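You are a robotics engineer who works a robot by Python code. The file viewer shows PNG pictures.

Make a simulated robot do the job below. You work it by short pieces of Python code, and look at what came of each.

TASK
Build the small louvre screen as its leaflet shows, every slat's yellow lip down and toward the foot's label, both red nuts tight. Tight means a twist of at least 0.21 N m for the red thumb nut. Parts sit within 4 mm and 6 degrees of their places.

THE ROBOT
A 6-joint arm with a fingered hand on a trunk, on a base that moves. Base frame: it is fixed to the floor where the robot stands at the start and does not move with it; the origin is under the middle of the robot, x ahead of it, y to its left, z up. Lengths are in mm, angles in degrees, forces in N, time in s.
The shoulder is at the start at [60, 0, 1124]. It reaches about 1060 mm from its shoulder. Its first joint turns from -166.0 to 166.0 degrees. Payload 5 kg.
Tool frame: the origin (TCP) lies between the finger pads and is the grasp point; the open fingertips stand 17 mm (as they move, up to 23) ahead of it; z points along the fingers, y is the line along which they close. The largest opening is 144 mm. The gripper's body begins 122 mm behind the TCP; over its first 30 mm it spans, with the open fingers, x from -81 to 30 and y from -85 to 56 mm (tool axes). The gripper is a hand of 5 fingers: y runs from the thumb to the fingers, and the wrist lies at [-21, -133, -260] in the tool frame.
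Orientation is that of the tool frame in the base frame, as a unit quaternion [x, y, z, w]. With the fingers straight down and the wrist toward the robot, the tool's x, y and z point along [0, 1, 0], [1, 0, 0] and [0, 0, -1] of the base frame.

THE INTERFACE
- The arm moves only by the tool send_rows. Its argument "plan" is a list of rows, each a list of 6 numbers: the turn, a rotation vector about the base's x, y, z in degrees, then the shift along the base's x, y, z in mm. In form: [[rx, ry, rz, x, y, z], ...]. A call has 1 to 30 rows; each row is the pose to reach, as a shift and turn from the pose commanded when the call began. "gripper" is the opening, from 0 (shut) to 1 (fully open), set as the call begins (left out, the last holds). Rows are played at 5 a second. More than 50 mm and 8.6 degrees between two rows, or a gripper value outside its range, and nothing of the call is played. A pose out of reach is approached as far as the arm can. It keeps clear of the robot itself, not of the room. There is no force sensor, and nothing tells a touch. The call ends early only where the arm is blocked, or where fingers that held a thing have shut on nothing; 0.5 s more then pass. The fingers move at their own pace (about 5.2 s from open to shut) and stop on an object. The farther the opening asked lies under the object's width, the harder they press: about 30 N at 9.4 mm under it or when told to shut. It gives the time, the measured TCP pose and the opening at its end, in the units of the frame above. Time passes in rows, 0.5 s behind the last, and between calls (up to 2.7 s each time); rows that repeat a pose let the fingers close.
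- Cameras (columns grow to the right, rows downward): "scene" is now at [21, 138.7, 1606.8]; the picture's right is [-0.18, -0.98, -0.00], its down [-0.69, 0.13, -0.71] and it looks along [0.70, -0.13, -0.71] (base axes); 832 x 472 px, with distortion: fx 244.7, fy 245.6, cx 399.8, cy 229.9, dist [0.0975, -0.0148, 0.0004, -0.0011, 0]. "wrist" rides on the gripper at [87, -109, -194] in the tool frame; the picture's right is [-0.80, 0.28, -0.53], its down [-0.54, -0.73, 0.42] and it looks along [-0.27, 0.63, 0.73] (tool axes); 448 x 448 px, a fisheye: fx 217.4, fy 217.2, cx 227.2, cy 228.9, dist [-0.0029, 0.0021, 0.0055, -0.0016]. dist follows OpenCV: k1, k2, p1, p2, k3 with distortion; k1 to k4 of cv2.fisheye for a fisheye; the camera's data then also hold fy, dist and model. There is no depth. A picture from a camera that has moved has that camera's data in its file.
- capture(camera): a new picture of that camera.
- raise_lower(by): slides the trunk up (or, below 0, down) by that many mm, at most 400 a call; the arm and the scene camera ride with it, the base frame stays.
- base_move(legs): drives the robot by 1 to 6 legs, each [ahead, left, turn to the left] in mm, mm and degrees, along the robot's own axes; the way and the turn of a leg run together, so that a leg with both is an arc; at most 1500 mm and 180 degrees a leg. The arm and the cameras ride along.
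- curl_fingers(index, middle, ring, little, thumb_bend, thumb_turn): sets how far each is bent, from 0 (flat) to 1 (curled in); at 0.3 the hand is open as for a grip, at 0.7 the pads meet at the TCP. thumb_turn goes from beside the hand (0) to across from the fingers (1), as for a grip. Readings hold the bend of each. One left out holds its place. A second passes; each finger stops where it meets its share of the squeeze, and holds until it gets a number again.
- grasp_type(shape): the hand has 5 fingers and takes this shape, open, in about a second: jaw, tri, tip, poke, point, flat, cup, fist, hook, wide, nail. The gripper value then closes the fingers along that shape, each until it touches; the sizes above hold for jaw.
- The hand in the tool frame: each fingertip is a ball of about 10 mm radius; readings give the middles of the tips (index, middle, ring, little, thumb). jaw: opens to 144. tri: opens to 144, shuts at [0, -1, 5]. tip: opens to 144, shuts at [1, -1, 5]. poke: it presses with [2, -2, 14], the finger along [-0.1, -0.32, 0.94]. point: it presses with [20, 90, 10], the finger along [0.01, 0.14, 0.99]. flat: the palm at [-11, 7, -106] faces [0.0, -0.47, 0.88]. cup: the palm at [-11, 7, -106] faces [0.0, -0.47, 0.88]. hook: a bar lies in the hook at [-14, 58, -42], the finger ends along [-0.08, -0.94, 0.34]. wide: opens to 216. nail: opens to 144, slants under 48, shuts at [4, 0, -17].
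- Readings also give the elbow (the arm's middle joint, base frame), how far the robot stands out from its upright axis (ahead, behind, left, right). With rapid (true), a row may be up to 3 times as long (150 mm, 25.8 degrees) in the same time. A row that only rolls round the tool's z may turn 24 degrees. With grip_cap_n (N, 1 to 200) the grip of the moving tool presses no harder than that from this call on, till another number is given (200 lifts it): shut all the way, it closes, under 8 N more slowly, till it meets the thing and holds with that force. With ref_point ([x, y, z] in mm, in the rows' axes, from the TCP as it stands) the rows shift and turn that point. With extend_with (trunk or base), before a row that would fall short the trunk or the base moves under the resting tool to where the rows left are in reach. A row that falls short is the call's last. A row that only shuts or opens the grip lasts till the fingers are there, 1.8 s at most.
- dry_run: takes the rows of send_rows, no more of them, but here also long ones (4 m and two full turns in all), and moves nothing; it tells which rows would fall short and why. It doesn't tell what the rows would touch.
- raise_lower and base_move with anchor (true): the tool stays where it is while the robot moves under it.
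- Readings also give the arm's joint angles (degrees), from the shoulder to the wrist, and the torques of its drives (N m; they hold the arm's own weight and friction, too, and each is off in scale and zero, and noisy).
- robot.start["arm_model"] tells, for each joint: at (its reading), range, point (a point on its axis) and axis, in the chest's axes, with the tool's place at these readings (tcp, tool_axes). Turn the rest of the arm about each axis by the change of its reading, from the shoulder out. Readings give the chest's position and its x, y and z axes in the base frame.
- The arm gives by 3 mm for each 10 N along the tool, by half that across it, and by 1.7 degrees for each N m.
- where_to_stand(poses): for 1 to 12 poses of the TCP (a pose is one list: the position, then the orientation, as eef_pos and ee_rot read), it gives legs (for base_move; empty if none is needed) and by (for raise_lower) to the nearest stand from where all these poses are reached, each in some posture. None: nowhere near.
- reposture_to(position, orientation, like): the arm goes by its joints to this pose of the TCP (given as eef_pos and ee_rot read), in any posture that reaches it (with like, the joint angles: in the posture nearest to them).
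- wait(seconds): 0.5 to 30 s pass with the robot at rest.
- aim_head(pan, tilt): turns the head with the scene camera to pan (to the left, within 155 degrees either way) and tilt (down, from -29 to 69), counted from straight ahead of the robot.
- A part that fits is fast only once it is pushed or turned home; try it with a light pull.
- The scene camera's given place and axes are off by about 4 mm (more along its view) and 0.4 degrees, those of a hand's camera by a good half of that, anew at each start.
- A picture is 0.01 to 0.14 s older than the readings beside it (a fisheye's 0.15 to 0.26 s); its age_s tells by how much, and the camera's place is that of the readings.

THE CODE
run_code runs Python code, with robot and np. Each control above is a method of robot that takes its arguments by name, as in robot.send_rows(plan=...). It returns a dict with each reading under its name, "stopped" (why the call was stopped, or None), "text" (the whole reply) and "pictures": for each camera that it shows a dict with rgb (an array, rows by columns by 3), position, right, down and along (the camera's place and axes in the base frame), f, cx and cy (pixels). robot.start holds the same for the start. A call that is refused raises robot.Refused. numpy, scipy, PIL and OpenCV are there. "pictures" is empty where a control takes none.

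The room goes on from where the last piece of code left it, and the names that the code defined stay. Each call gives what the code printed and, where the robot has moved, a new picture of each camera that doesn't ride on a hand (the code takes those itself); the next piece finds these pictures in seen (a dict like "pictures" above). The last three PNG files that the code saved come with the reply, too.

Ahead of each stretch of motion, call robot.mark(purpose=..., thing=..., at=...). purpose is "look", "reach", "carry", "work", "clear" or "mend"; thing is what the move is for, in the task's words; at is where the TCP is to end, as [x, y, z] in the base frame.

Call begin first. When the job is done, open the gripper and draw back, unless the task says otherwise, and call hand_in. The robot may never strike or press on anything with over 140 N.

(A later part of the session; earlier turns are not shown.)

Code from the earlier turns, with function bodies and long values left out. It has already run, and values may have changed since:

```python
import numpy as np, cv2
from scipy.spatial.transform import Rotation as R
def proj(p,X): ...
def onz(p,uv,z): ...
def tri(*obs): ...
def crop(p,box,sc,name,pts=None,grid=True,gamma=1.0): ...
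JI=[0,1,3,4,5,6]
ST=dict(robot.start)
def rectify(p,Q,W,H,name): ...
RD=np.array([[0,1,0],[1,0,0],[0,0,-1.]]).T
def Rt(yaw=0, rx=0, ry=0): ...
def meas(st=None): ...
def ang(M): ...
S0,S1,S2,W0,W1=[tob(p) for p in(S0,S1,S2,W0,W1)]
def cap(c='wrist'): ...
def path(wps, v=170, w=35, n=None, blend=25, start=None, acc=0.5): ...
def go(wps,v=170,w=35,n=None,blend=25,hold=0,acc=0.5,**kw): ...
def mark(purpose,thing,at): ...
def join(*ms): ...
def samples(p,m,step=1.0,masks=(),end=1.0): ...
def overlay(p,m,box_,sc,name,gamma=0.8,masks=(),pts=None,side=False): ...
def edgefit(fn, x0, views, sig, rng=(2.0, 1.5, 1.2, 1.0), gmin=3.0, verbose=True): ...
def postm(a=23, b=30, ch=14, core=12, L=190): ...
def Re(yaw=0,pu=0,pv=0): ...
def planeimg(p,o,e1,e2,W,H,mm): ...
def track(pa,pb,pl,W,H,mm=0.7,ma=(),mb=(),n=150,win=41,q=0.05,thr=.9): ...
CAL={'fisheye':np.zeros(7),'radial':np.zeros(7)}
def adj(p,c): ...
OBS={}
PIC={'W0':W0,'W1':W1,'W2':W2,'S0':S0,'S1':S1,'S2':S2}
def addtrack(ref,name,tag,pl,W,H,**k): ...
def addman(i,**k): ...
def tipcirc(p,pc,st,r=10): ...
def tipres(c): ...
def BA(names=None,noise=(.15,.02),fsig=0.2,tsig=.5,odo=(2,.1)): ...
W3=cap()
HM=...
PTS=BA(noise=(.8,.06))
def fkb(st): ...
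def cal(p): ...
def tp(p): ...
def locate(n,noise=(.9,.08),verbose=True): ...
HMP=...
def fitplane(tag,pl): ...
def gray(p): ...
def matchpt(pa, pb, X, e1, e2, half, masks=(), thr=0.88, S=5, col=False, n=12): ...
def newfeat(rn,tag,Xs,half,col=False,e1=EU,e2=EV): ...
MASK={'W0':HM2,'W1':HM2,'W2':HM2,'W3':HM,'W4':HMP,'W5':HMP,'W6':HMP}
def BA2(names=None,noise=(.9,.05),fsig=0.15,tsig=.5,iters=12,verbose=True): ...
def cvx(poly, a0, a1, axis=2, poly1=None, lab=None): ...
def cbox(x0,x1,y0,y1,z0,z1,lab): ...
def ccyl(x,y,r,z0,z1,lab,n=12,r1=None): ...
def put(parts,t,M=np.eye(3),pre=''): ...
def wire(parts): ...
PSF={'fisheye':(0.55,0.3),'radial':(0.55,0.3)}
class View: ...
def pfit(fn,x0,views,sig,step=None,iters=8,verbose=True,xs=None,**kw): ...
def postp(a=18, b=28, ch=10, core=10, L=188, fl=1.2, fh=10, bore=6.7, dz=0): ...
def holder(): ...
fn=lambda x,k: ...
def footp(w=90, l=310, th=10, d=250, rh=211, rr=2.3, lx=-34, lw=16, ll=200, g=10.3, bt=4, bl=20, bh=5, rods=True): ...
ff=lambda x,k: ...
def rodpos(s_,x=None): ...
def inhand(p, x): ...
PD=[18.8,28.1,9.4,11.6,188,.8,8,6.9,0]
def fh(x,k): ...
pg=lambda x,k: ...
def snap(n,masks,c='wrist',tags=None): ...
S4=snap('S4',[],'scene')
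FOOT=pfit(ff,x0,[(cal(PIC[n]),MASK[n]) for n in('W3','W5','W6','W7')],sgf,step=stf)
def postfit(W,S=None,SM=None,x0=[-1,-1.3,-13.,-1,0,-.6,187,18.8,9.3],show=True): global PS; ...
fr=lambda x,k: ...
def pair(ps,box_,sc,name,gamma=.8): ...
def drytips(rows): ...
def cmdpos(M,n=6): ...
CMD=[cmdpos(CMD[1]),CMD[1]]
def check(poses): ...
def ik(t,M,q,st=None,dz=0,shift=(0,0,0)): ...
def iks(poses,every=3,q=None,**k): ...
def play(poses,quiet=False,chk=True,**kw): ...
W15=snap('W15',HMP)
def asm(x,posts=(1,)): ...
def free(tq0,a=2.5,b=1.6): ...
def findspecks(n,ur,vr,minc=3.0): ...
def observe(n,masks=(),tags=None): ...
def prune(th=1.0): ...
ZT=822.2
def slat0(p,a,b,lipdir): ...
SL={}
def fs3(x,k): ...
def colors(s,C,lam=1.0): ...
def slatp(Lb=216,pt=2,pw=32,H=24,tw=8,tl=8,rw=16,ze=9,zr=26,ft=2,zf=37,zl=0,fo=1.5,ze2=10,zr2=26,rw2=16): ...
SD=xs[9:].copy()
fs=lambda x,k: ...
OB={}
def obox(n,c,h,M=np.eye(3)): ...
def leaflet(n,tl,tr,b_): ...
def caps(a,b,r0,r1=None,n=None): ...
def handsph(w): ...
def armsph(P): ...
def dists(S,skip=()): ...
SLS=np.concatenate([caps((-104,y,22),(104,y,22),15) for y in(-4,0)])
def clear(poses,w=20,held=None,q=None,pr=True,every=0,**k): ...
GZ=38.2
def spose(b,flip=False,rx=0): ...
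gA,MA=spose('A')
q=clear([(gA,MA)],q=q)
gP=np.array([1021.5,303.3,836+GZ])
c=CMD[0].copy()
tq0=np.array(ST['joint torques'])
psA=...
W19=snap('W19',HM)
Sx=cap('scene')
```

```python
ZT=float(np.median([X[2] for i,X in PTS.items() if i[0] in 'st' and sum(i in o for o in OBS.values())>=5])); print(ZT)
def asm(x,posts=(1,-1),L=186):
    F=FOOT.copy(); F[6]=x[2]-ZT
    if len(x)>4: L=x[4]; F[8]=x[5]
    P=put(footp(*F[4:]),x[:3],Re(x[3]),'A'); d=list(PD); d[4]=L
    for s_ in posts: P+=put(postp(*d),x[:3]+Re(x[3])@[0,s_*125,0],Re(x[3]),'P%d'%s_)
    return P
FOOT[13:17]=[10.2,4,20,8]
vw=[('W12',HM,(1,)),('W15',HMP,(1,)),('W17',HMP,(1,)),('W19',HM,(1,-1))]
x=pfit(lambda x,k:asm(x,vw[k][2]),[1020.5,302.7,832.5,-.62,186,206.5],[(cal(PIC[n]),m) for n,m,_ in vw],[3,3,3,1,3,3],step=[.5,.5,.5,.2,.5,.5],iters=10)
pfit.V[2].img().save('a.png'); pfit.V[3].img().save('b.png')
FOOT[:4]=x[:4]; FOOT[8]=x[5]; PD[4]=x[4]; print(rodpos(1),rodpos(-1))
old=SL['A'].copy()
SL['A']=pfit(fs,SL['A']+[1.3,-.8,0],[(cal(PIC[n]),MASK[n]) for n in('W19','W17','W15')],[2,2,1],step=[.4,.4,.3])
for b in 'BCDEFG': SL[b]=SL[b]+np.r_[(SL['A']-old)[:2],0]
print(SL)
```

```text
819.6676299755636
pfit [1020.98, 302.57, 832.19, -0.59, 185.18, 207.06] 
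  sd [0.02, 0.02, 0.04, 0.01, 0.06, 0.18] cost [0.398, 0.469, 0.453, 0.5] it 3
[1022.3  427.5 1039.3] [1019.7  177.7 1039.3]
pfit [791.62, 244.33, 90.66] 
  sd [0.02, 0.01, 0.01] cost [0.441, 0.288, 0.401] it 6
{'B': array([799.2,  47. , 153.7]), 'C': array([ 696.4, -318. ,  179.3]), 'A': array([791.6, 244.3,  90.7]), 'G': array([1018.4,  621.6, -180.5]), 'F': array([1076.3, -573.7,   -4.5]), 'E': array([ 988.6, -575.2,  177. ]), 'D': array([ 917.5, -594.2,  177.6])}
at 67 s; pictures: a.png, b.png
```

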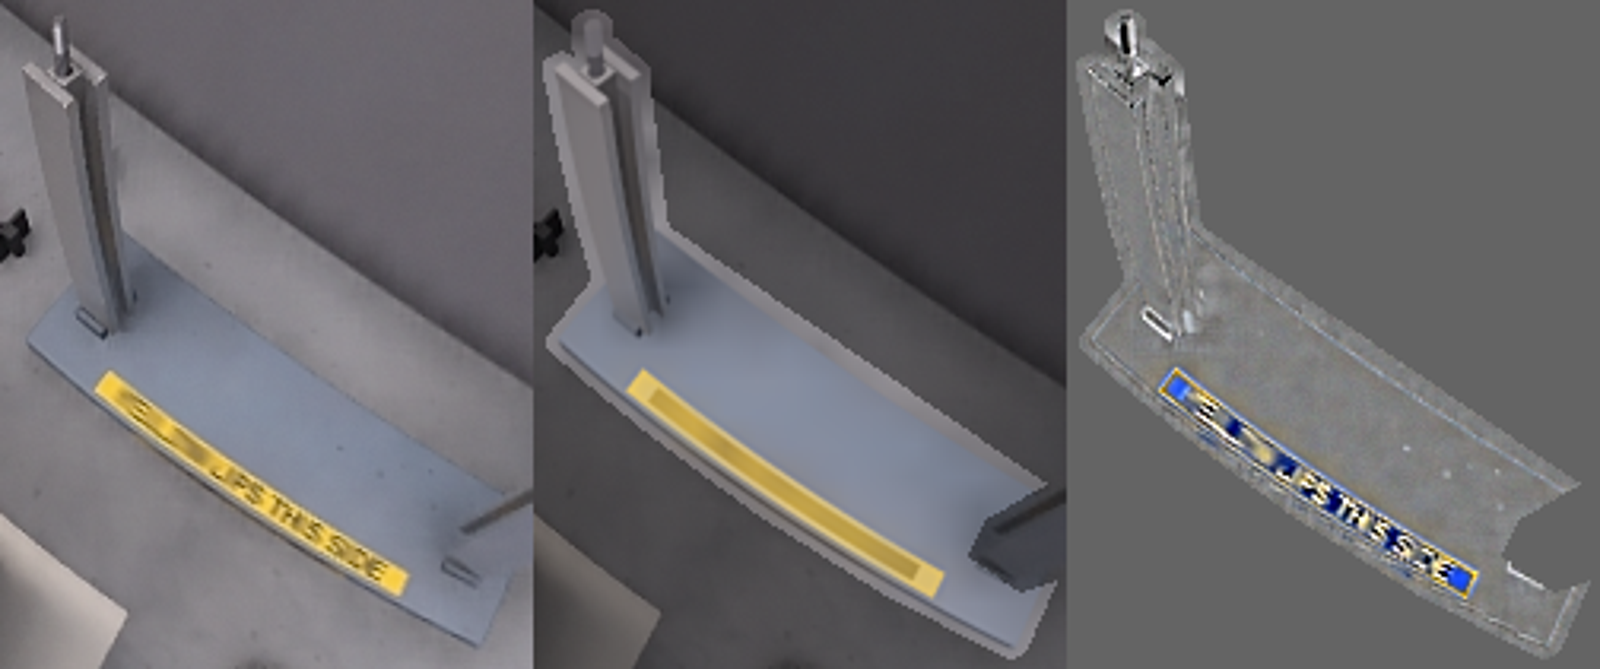

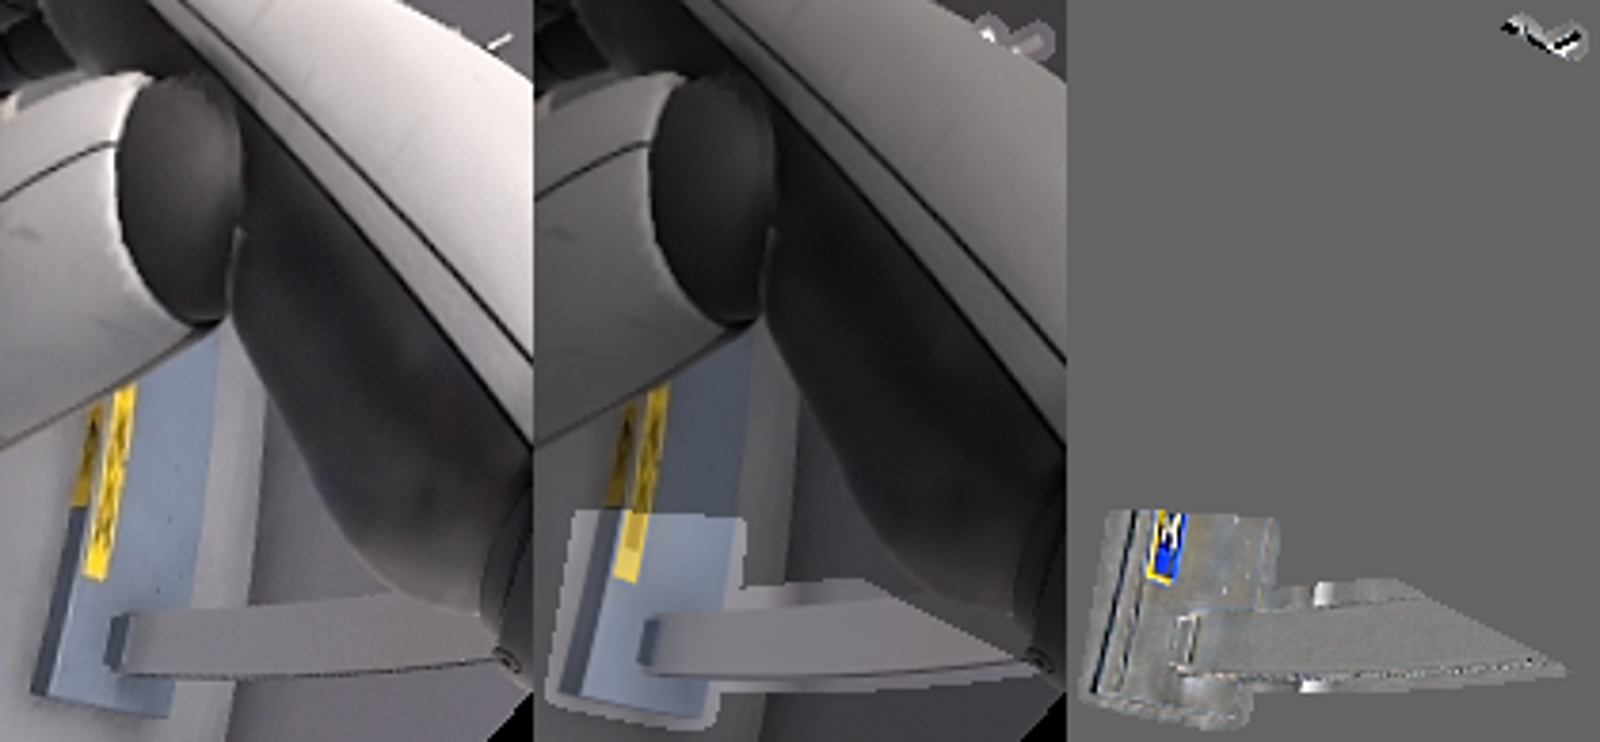

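```python
obox('postL',np.r_[rodpos(1)[:2],936],(10,14,103)); obox('postR',np.r_[rodpos(-1)[:2],936],(10,14,103)); obox('table',(900,-600,800),(250,1380,ZT-800))
gA,MA=spose('A'); g=gA-(tp(W19)[0]-CMD[0])+[0,0,.2]; print(g)
mark('reach','first slat',g)
go([(g+[0,0,9],MA),(g,MA)],v=30,blend=4,acc=.3,gripper=14/144)
tq0=np.array(ST['joint torques'])
play([(g,MA)]*3,gripper=0,grip_cap_n=16); free(tq0)
HMS=[[(204,260),(214,235),(250,190),(290,165),(448,245),(448,400),(400,372),(365,352),(334,296),(300,308),(262,323),(245,319),(230,306),(212,303),(206,296),(205,283),(211,274),(206,269)]]
W20=snap('W20',HMS); crop(W20,(110,200,330,350),8,'a.png',gamma=.8)
```

```text
[791.9 247.2 859.3]
t 68.8 pos [789.7 247.1 858.6] ang [90.64, 0.09, -0.24] cmd [791.9 247.2 859.3] [90.66, 0.0, 0.0] w 11.8 stop None
  q [2.3, 14.9, 0.0, 135.0, 40.2, 55.1, -152.0] tq [2.08, -19.4, 0.62, -10.3, 1.04, 1.67, -0.3] chest z 1124.1
  tips [[11.7, 17.7, 6.1], [-12.7, 17.5, 5.9], [-35.3, -10.1, -79.1], [-52.1, -12.0, -87.7], [-0.3, -18.0, 3.6]] [0.66, 0.66, 0.95, 0.96, 0.67, 1.0]
t 71.2 pos [790.  247.5 858.7] ang [90.64, 0.09, -0.24] cmd [791.9 247.2 859.3] [90.66, 0.0, 0.0] w 0.0 stop None
  q [2.3, 15.0, 0.0, 134.9, 40.3, 55.1, -152.0] tq [1.0, -18.13, 0.4, -11.44, 0.85, 1.44, -0.21] chest z 1124.2
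  tips [[11.6, 6.6, 6.2], [-13.1, 9.0, 4.9], [-35.2, -7.4, -93.1], [-51.8, -7.6, -99.6], [0.1, -9.8, 3.9]] [0.7, 0.7, 1.0, 1.0, 0.7, 1.0]
  dtq [-1.08, 1.27, -0.22, -1.14, -0.19, -0.23, 0.09]
{'l': 29, 'f': 1, 's': 1}
W20 31 dx [0.07, 0.71, 1.04, 0.01, 0.1, 0.09] med 0.054
at 71 s; pictures: scene, a.png
```

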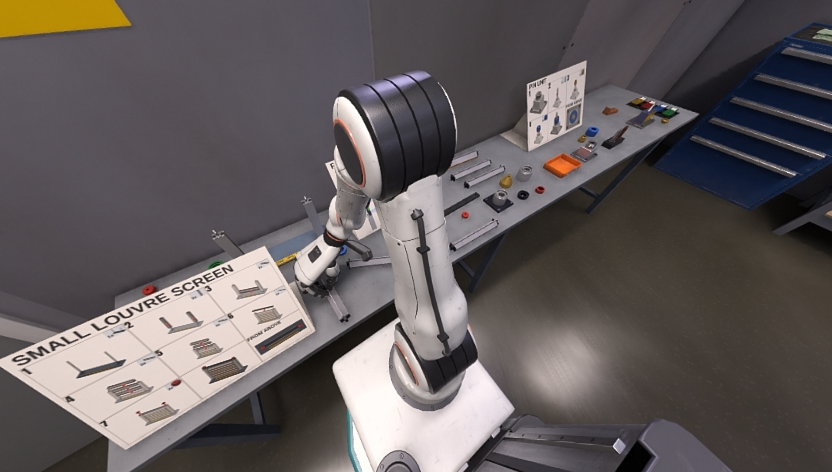

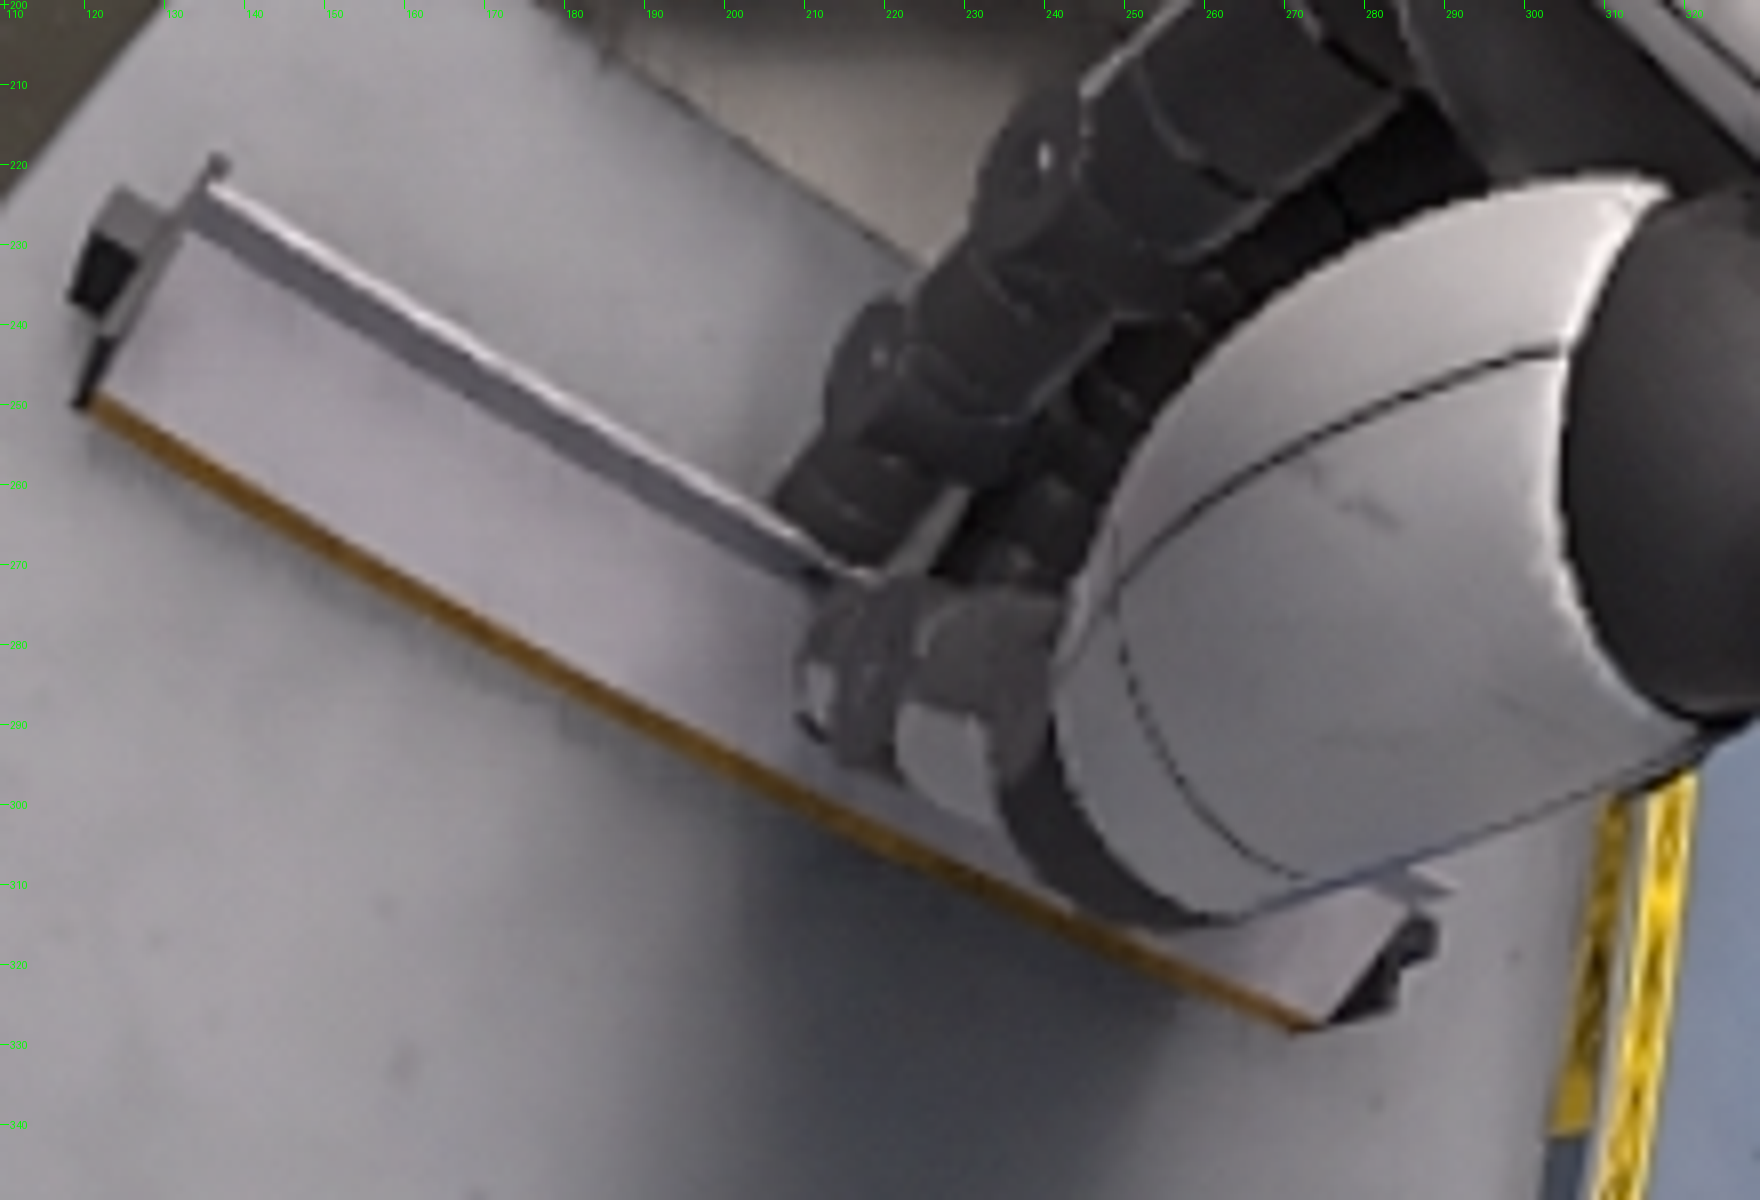

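```python
HMS=[[(203,261),(211,240),(250,190),(290,165),(448,245),(448,400),(400,372),(365,352),(334,296),(300,306),(262,318),(245,316),(232,305),(212,297),(206,290),(205,280),(207,270)]]
def slatin(W,x0=[0,-2.5,38.5,0,0,0],mask=None,sig=[3,3,3,3,3,5],iters=14,img='b.png'):
    f=lambda x,k: put(slatp(*SD),*inhand(W,x))
    x=pfit(f,x0,[(cal(W),mask or HMS)],sig,step=[.3,.3,.3,.2,.2,.8],iters=iters,pad=4)
    if np.abs(x-x0)[:5].max()>1.2: x=pfit(f,x0,[(cal(W),mask or HMS)],sig,step=[.3,.3,.3,.2,.2,.8],iters=iters,xs=x)
    if img: pfit.V[0].img().save(img)
    t,M=inhand(W,x); print('  slat in bench',t.round(2).tolist(),R.from_matrix(M).as_euler('ZXY',degrees=True).round(2).tolist())
    return x
xi=slatin(W20,img='a.png')
mark('carry','first slat',[1023,302.5,871])
c=CMD[0].copy()
go([(c+[0,0,10],None),(c+[0,-28,55],None)],v=55,blend=6)
W21=snap('W21',HMS); xi=slatin(W21,xi)
```

```text
pfit [-2.25, -0.53, 38.64, 0.8, -1.3, -3.24] 
  sd [0.03, 0.03, 0.06, 0.02, 0.04, 0.05] cost [0.568] it 13
pfit [-2.15, -0.5, 37.94, 1.14, -1.01, -3.51] 
  sd [0.03, 0.03, 0.06, 0.02, 0.04, 0.05] cost [0.572] it 11
  slat in bench [791.55, 246.7, 820.98] [91.84, -1.24, -3.49]
t 73.3 pos [791.7 218.8 914.5] ang [90.64, 0.09, -0.24] cmd [791.9 219.2 914.3] [90.66, 0.0, 0.0] w 0.0 stop None
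  q [6.6, 7.2, 0.0, 133.6, 29.5, 64.2, -147.8] tq [1.8, -17.04, 0.29, -13.16, 1.26, 1.77, -0.26] chest z 1124.1
  tips [[11.6, 6.6, 6.2], [-13.1, 9.0, 4.9], [-35.2, -7.4, -93.1], [-51.8, -7.6, -99.6], [-0.2, -9.1, 2.5]] [0.7, 0.7, 1.0, 1.0, 0.7, 1.0]
{'l': 34, 'f': 1, 'c': 1, 's': 1}
W21 37 dx [-1.42, -0.34, 3.55, 0.14, 0.14, 0.0] med 0.048
pfit [-2.3, -1.08, 37.38, 1.56, -0.81, -3.04] 
  sd [0.02, 0.03, 0.06, 0.02, 0.04, 0.05] cost [0.68] it 3
  slat in bench [794.08, 219.4, 875.99] [92.25, -1.14, -3.08]
at 73 s; pictures: scene, a.png, b.png
```

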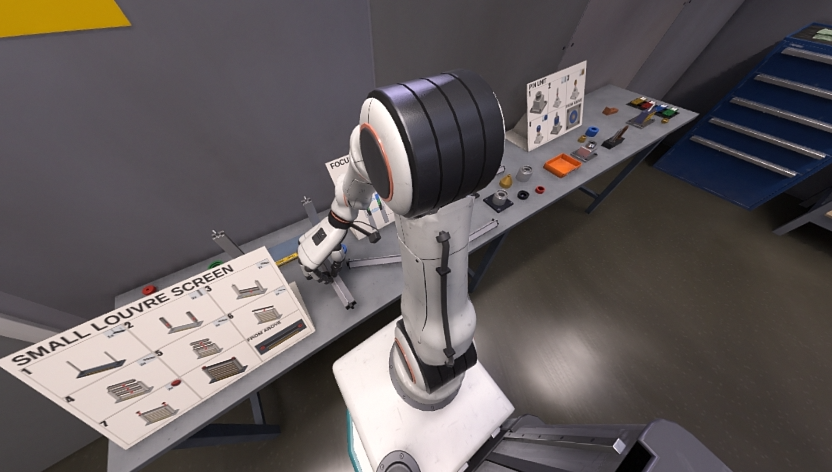

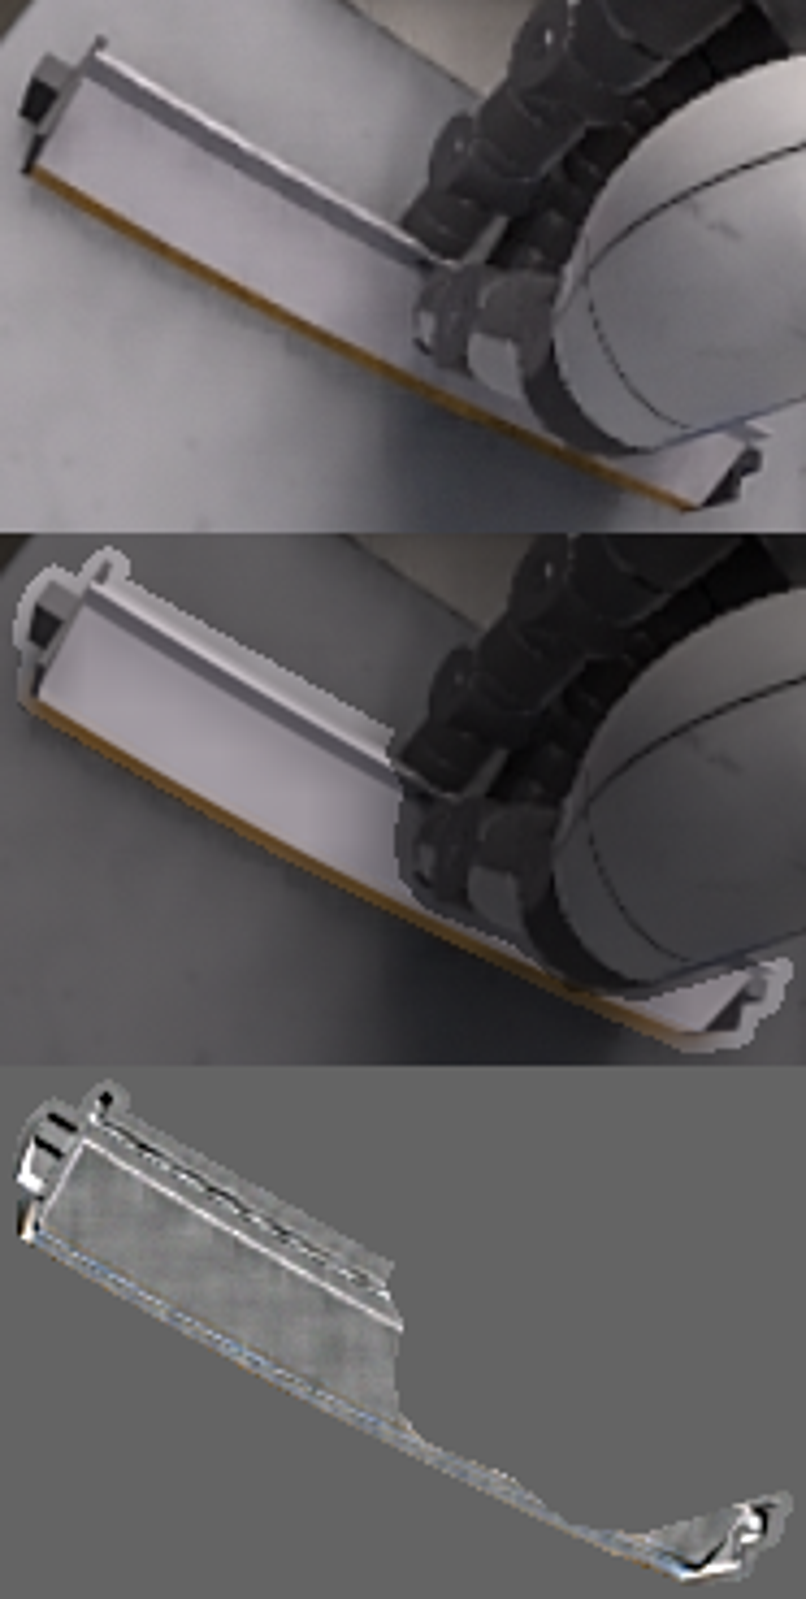

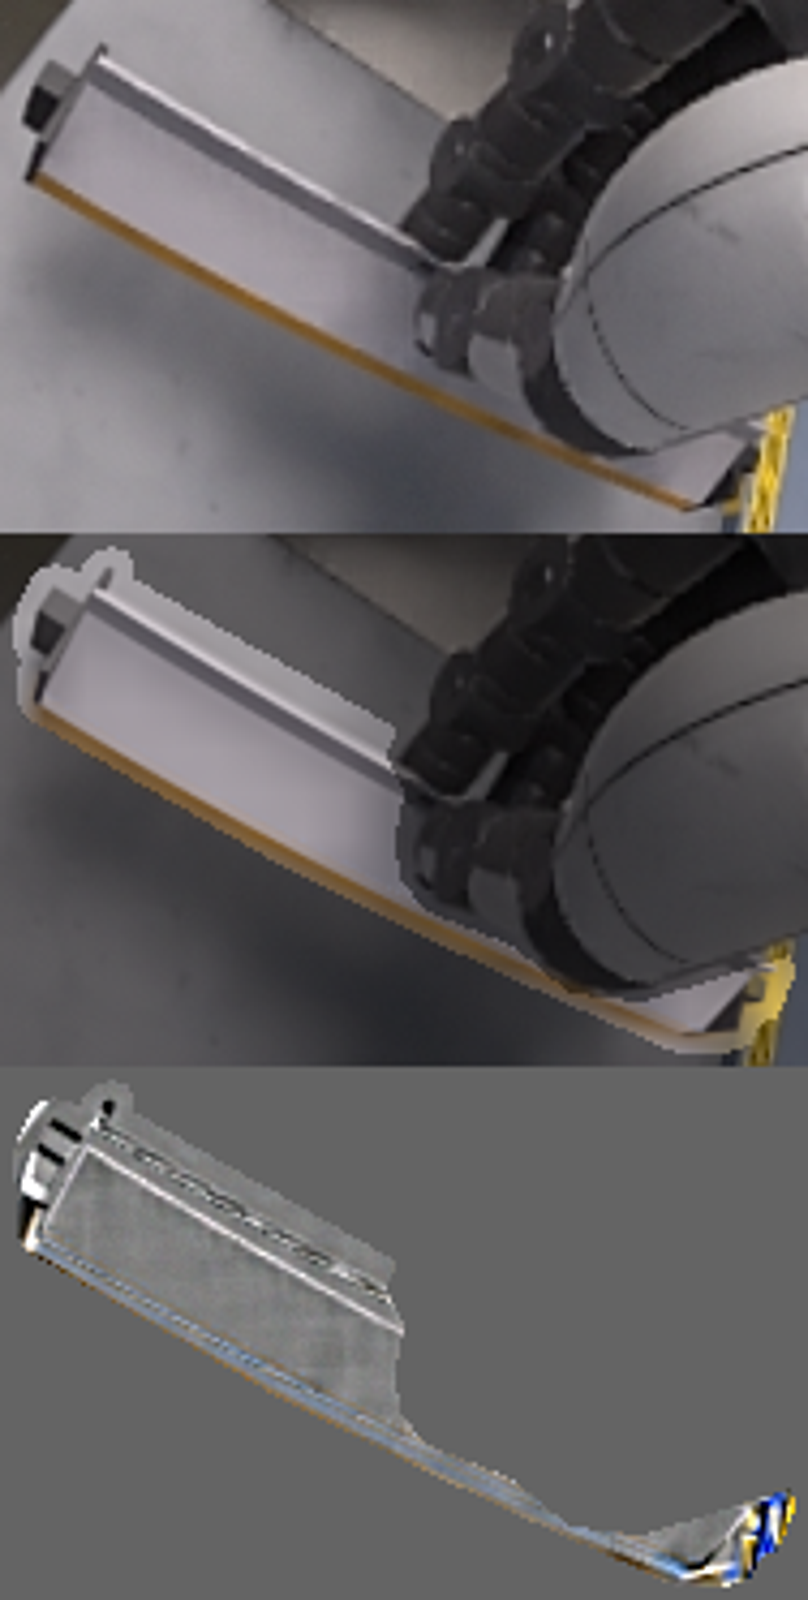

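```python
FIN=np.array([1.95,0,34.])
def slatpose(W,x,flip=False):
    t,M=inhand(W,x)
    if flip: M=M@Re(180)
    return t-M@FIN,M
def blurred(p,s_):
    q=dict(p); q['rgb']=cv2.GaussianBlur(p['rgb'],(0,0),s_); return q
def coarse(f,x0,views,sig,step,s_=1.3,**k):
    old=dict(PSF)
    try:
        for m in PSF: PSF[m]=(np.hypot(s_,.3),0)
        return pfit(f,x0,[(blurred(p,s_),m) for p,m in views],sig,step=np.array(step)*2,pad=7,cell=22,ss=3,verbose=False,**k)
    finally: PSF.update(old)
def slatin(W,x0=[0,-.8,4.5,0,0,6],mask=None,sig=[3,1.5,2,3,3,8],img='b.png',flip=False,rough=True,extra=[]):
    f=lambda x,k: put(slatp(*SD),*slatpose(W,x,flip),'S')+extra; st=[.3,.3,.3,.2,.2,.8]; vw=[(cal(W),mask or HMS)]; x=np.array(x0,float)
    if rough: x=coarse(f,x0,vw,np.array(sig)*[1,.3,.1,1,.2,1],st,iters=8,only=['S'])
    x=pfit(f,x0,vw,sig,step=st,iters=12,xs=x,pad=4,only=['S'])
    if img: pfit.V[0].img().save(img)
    t,M=slatpose(W,x,flip); print('  slat in bench',t.round(2).tolist(),R.from_matrix(M).as_euler('ZXY',degrees=True).round(2).tolist())
    return x
xi0=slatin(W20,img='a.png'); xi=slatin(W21)
```

```text
pfit [-2.32, -1.04, 4.04, 1.77, 0.44, 4.38] 
  sd [0.02, 0.03, 0.05, 0.02, 0.03, 0.06] cost [0.376] it 9
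  slat in bench [791.67, 241.63, 821.12] [92.47, 0.21, 4.39]
pfit [-2.54, -1.31, 3.49, 2.27, 0.64, 4.52] 
  sd [0.02, 0.03, 0.05, 0.02, 0.03, 0.06] cost [0.421] it 4
  slat in bench [794.19, 214.53, 876.14] [92.95, 0.31, 4.49]
at 73 s; pictures: a.png, b.png
```

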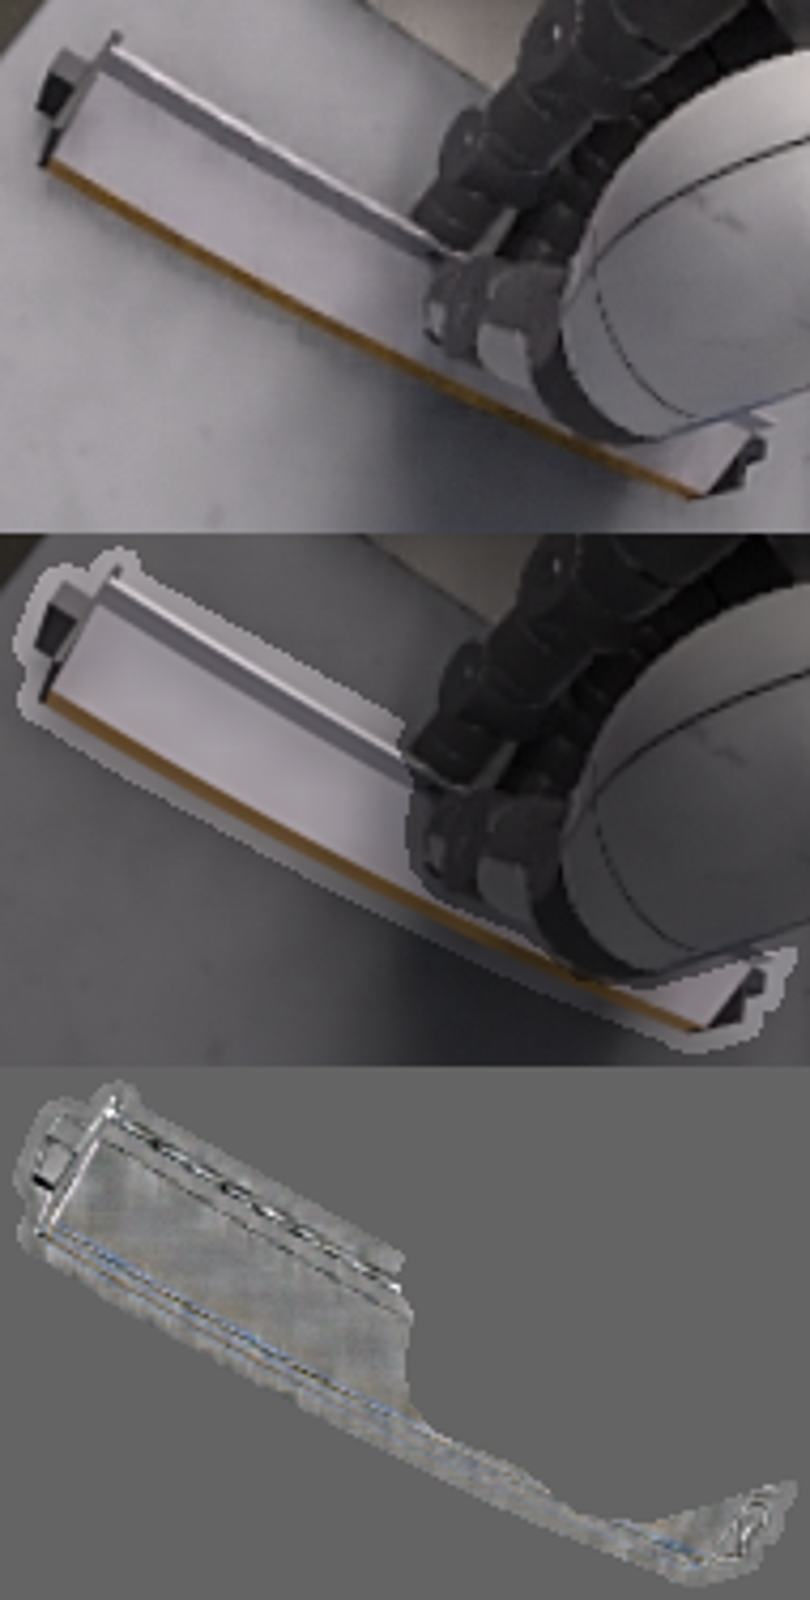

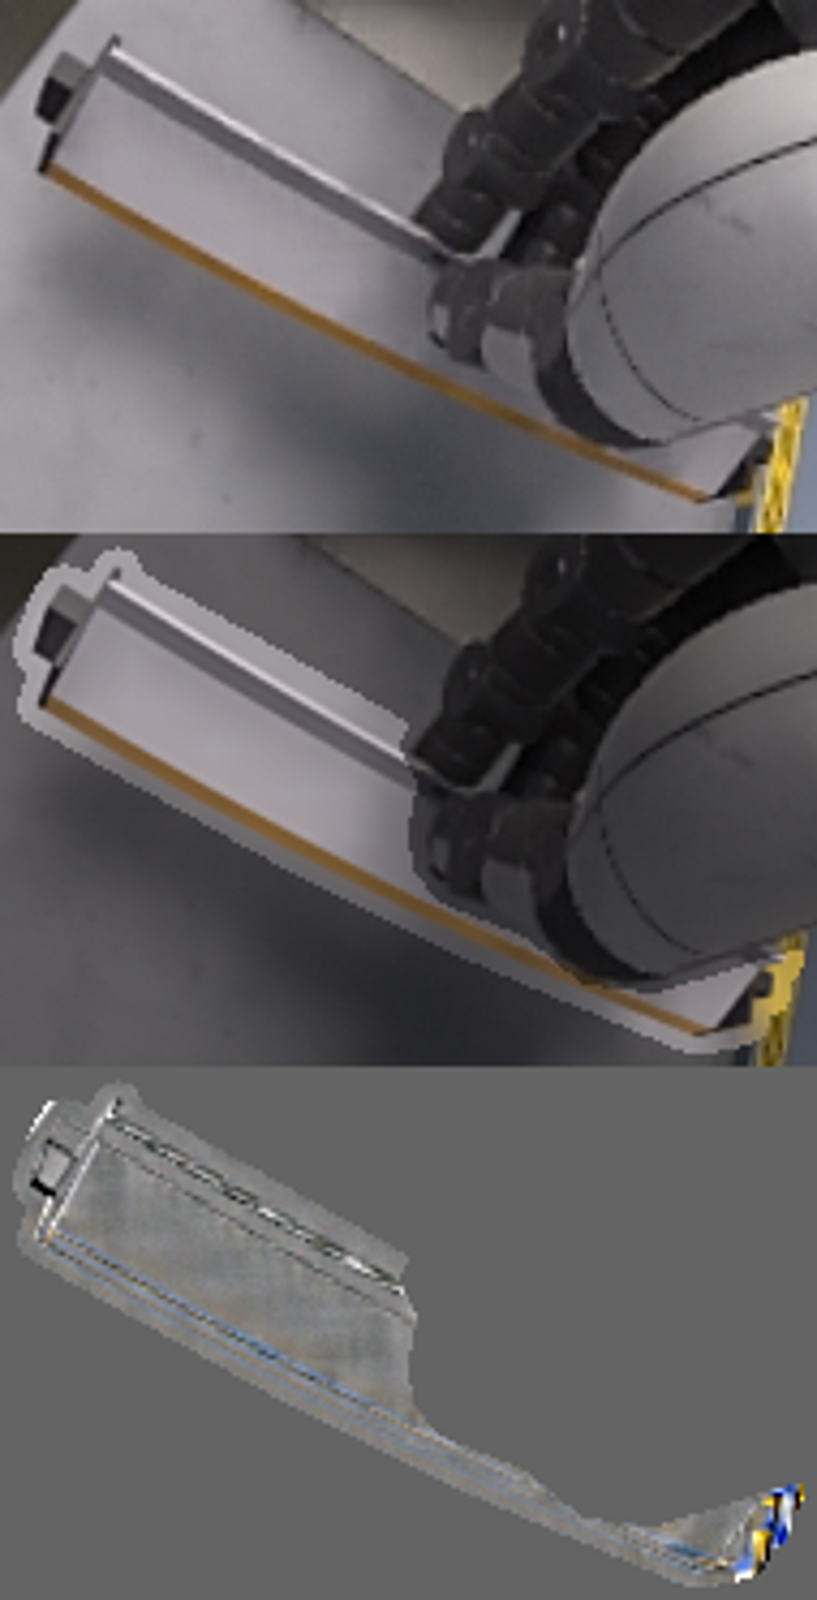

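```python
def toolfor(x,t,M):
    # tool pose that puts the held slat at (t,M)
    Mt=M@Re(*x[3:6]).T@RD; return t+M@FIN-Mt@np.array(x[:3]),Mt
def slot(z,roll=0): return np.array([FOOT[0],FOOT[1],z])+Re(FOOT[3])@(np.array([0,0,12.])-Re(0,0,roll)@[0,0,12.]),Re(FOOT[3],0,roll)
ZP=FOOT[2]+PD[4]
leaflet('louvre',(855.5,746.3,1085),(852.8,323.2,1086),(-151.6,1.4,-262)); print(PTS[('m','ltr')])
th,Mh=toolfor(xi,*slot(ZP+7)); print(th,ang(Mh))
ps=path([([850,185,1000],Rt(72,-1)),([940,215,1095],Rt(30,-3)),(th+[-22,-15,42],Mh),(th+[0,0,30],Mh),(th+[0,0,14],Mh)],v=140,w=36,blend=14,acc=.7)
ps+=path([(th,None)],v=30,start=ps[-1],acc=.3)
q=clear(ps,w=2,held=SLS); print(check(ps))
for roll in(0,4,7,10):
    pp=path([toolfor(xi,*slot(FOOT[2],roll))],start=(th,Mh),n=10); print(roll,ang(pp[-1][1])); clear(pp,w=12,q=q)
```

```text
[ 853.3  323.2 1085.1]
[1024.1  305.1 1061.9] [-2.9 -4.5 -0.5]
24 rows; clear {('hand', 'louvre'): (36, 0), ('part', 'postR'): (-6, 23), ('part', 'louvre'): (21, 10), ('part', 'postL'): (-10, 23)} 
  qmin [ -20.7   -7.8  110.2  -44.5   29.9 -147.5] qmax [ 12.1   7.5 133.1  32.6  67.6  43.1] qend [-20.7   6.4 111.9 -44.5  31.9  43.1] maxstep [ 4.7  3.5  3.2 17.5  6.  24.5]
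True
0 [-2.9 -4.5 -0.5]
10 rows; clear {('hand', 'postR'): (34, 3), ('hand', 'louvre'): (16, 7), ('arm', 'louvre'): (-3, 9), ('hand', 'table'): (35, 9)} 
  qmin [ -20.7    6.7  112.3 -104.9   18.4   44.1] qmax [-20.7  25.1 118.9 -45.   31.3 114.1] qend [ -20.7   25.1  118.9 -104.9   18.7  114.1] maxstep [ 0.   3.1  1.5 11.7  3.  12.8]
4 [-2.9 -0.5 -0.6]
10 rows; clear {('hand', 'postR'): (34, 3), ('hand', 'louvre'): (30, 7), ('arm', 'louvre'): (6, 9), ('hand', 'table'): (34, 9)} 
  qmin [-20.7   6.7 112.2 -80.9  16.9  43.8] qmax [-19.9  25.9 115.9 -44.8  31.4  90.4] qend [-19.9  25.9 115.5 -80.9  16.9  90.4] maxstep [0.1 3.1 1.  6.8 2.6 8.1]
7 [-2.9  2.5 -0.7]
10 rows; clear {('hand', 'postR'): (35, 6), ('arm', 'louvre'): (27, 9), ('hand', 'table'): (33, 9)} 
  qmin [-20.7   6.8 112.1 -63.   17.7  43.7] qmax [-19.2  26.8 114.  -44.7  31.4  71.6] qend [-19.2  26.8 112.7 -63.   17.7  71.6] maxstep [0.2 3.2 0.6 3.3 2.3 4.6]
10 [-2.9  5.5 -0.9]
10 rows; clear {('hand', 'postR'): (35, 4), ('hand', 'wall'): (40, 9), ('hand', 'table'): (32, 9)} 
  qmin [-20.6   6.8 109.9 -48.5  20.   43.5] qmax [-18.6  27.9 112.7 -44.5  31.5  55.5] qend [-18.6  27.9 109.9 -48.5  20.   55.5] maxstep [0.3 3.3 0.8 0.7 1.9 1.9]
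at 73 s; pictures: scene
```

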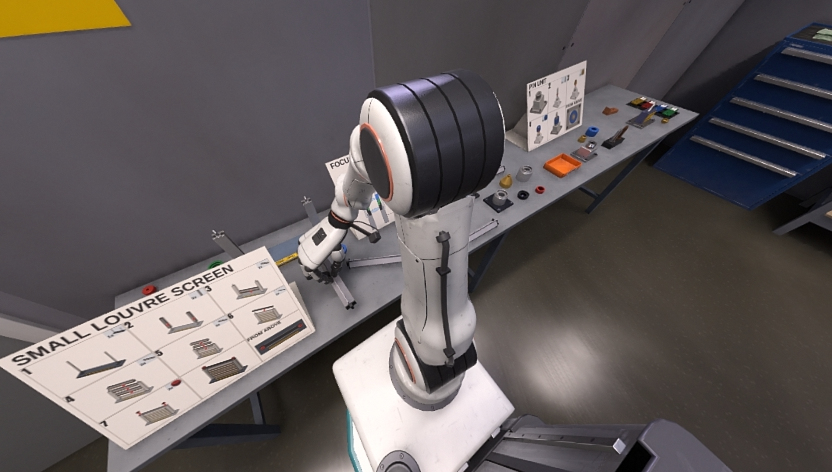

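```python
for s_,n in((1,'L'),(-1,'R')):
    obox('post'+n,np.r_[rodpos(s_)[:2],(FOOT[2]+ZP)/2],(10,14,PD[4]/2)); obox('rod'+n,np.r_[rodpos(s_)[:2],ZP+11],(2.7,2.7,11))
SLS=np.concatenate([caps((-103,y,z),(103,y,z),7) for y,z in((-13,31),(7,31),(-13,21),(7,21),(-1,7))]+[caps((s_*114,-3,34),(s_*114,-3,18),4) for s_ in(-1,1)])
clear(ps,w=2,held=SLS+[xi[0],0,0,0])
play(ps+ps[-1:])
W22=snap('W22',HMS); S8=snap('S8',[],'scene')
def posts(W,mask=None,img=None):
    # each post's top (du,dv) and a common dz, as this picture shows them
    def f(x,k):
        P=[]
        for i,s_ in enumerate((1,-1)):
            o=FOOT[:3]+Re(FOOT[3])@[0,s_*125,0]+[x[2*i],x[2*i+1],x[4]]
            P+=put(postp(*PD)+[ccyl(0,0,2.7,PD[4],FOOT[8],'R',n=8)],o,Re(FOOT[3]+x[5+i]),'P%d'%s_)
        return P+posts.extra
    x=pfit(f,np.zeros(7),[(cal(W),mask or HMS)],[1,1,1,1,.3,2,2],step=[.3]*5+[1,1],only=['P'])
    if img: pfit.V[0].img().save(img)
    return x
xi=slatin(W22,xi,rough=False,extra=asm(FOOT[:4]))
posts.extra=put(slatp(*SD),*slatpose(W22,xi),'S')+asm(FOOT[:4],())[:2]
xq=posts(W22,img='c.png')
crop(W22,(70,180,330,370),7,'a.png',gamma=.8)
```

```text
24 rows; clear {('hand', 'louvre'): (36, 0), ('part', 'postR'): (7, 23), ('part', 'louvre'): (24, 10), ('part', 'rodR'): (4, 20), ('part', 'rodL'): (5, 21), ('part', 'postL'): (6, 23)} 
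  qmin [ -20.7   -7.8  110.2  -44.5   29.9 -147.5] qmax [ 12.1   7.5 133.1  32.6  67.6  43.1] qend [-20.7   6.4 111.9 -44.5  31.9  43.1] maxstep [ 4.7  3.5  3.2 17.5  6.  24.5]
t 79.2 pos [1024.1  305.8 1061.8] ang [-2.88, -4.55, -0.76] cmd [1024.1  305.1 1061.9] [-2.87, -4.54, -0.46] w 0.0 stop None
  q [-21.2, 6.4, 0.0, 111.9, -45.3, 32.5, 43.8] tq [1.99, -24.14, 0.68, -18.85, -1.09, -1.9, -0.33] chest z 1124.1
  tips [[11.6, 6.6, 6.2], [-12.1, 8.8, 4.2], [-35.9, -5.3, -93.2], [-52.3, -7.5, -100.1], [0.6, -9.6, 3.9]] [0.7, 0.7, 1.0, 1.0, 0.7, 1.0]
{'o': 47, 'oo': 30, 'f': 2, 't': 1, 'h': 1, 'c': 1, 's': 16, 'k': 2}
W22 100 dx [-0.66, -0.5, 1.17, 0.04, 0.03, 0.14] med 0.046
{'l': 38, 'f': 1, 'c': 1, 'k': 2}
S8 42 dx [-0.2, 0.02, -0.29, -0.0, 0.02, 0.0] med 0.017
pfit [-2.92, -1.22, 3.77, 3.7, 1.05, 4.91] 
  sd [0.03, 0.04, 0.06, 0.02, 0.04, 0.07] cost [0.374] it 6
  slat in bench [1020.61, 303.77, 1023.35] [0.79, 0.08, 0.51]
pfit [-0.13, -0.47, -0.86, 0.34, 0.36, -1.58, -0.51] 
  sd [0.07, 0.04, 0.06, 0.1, 0.12, 0.19, 0.17] cost [0.52] it 5
at 79 s; pictures: scene, b.png, c.png, a.png
```

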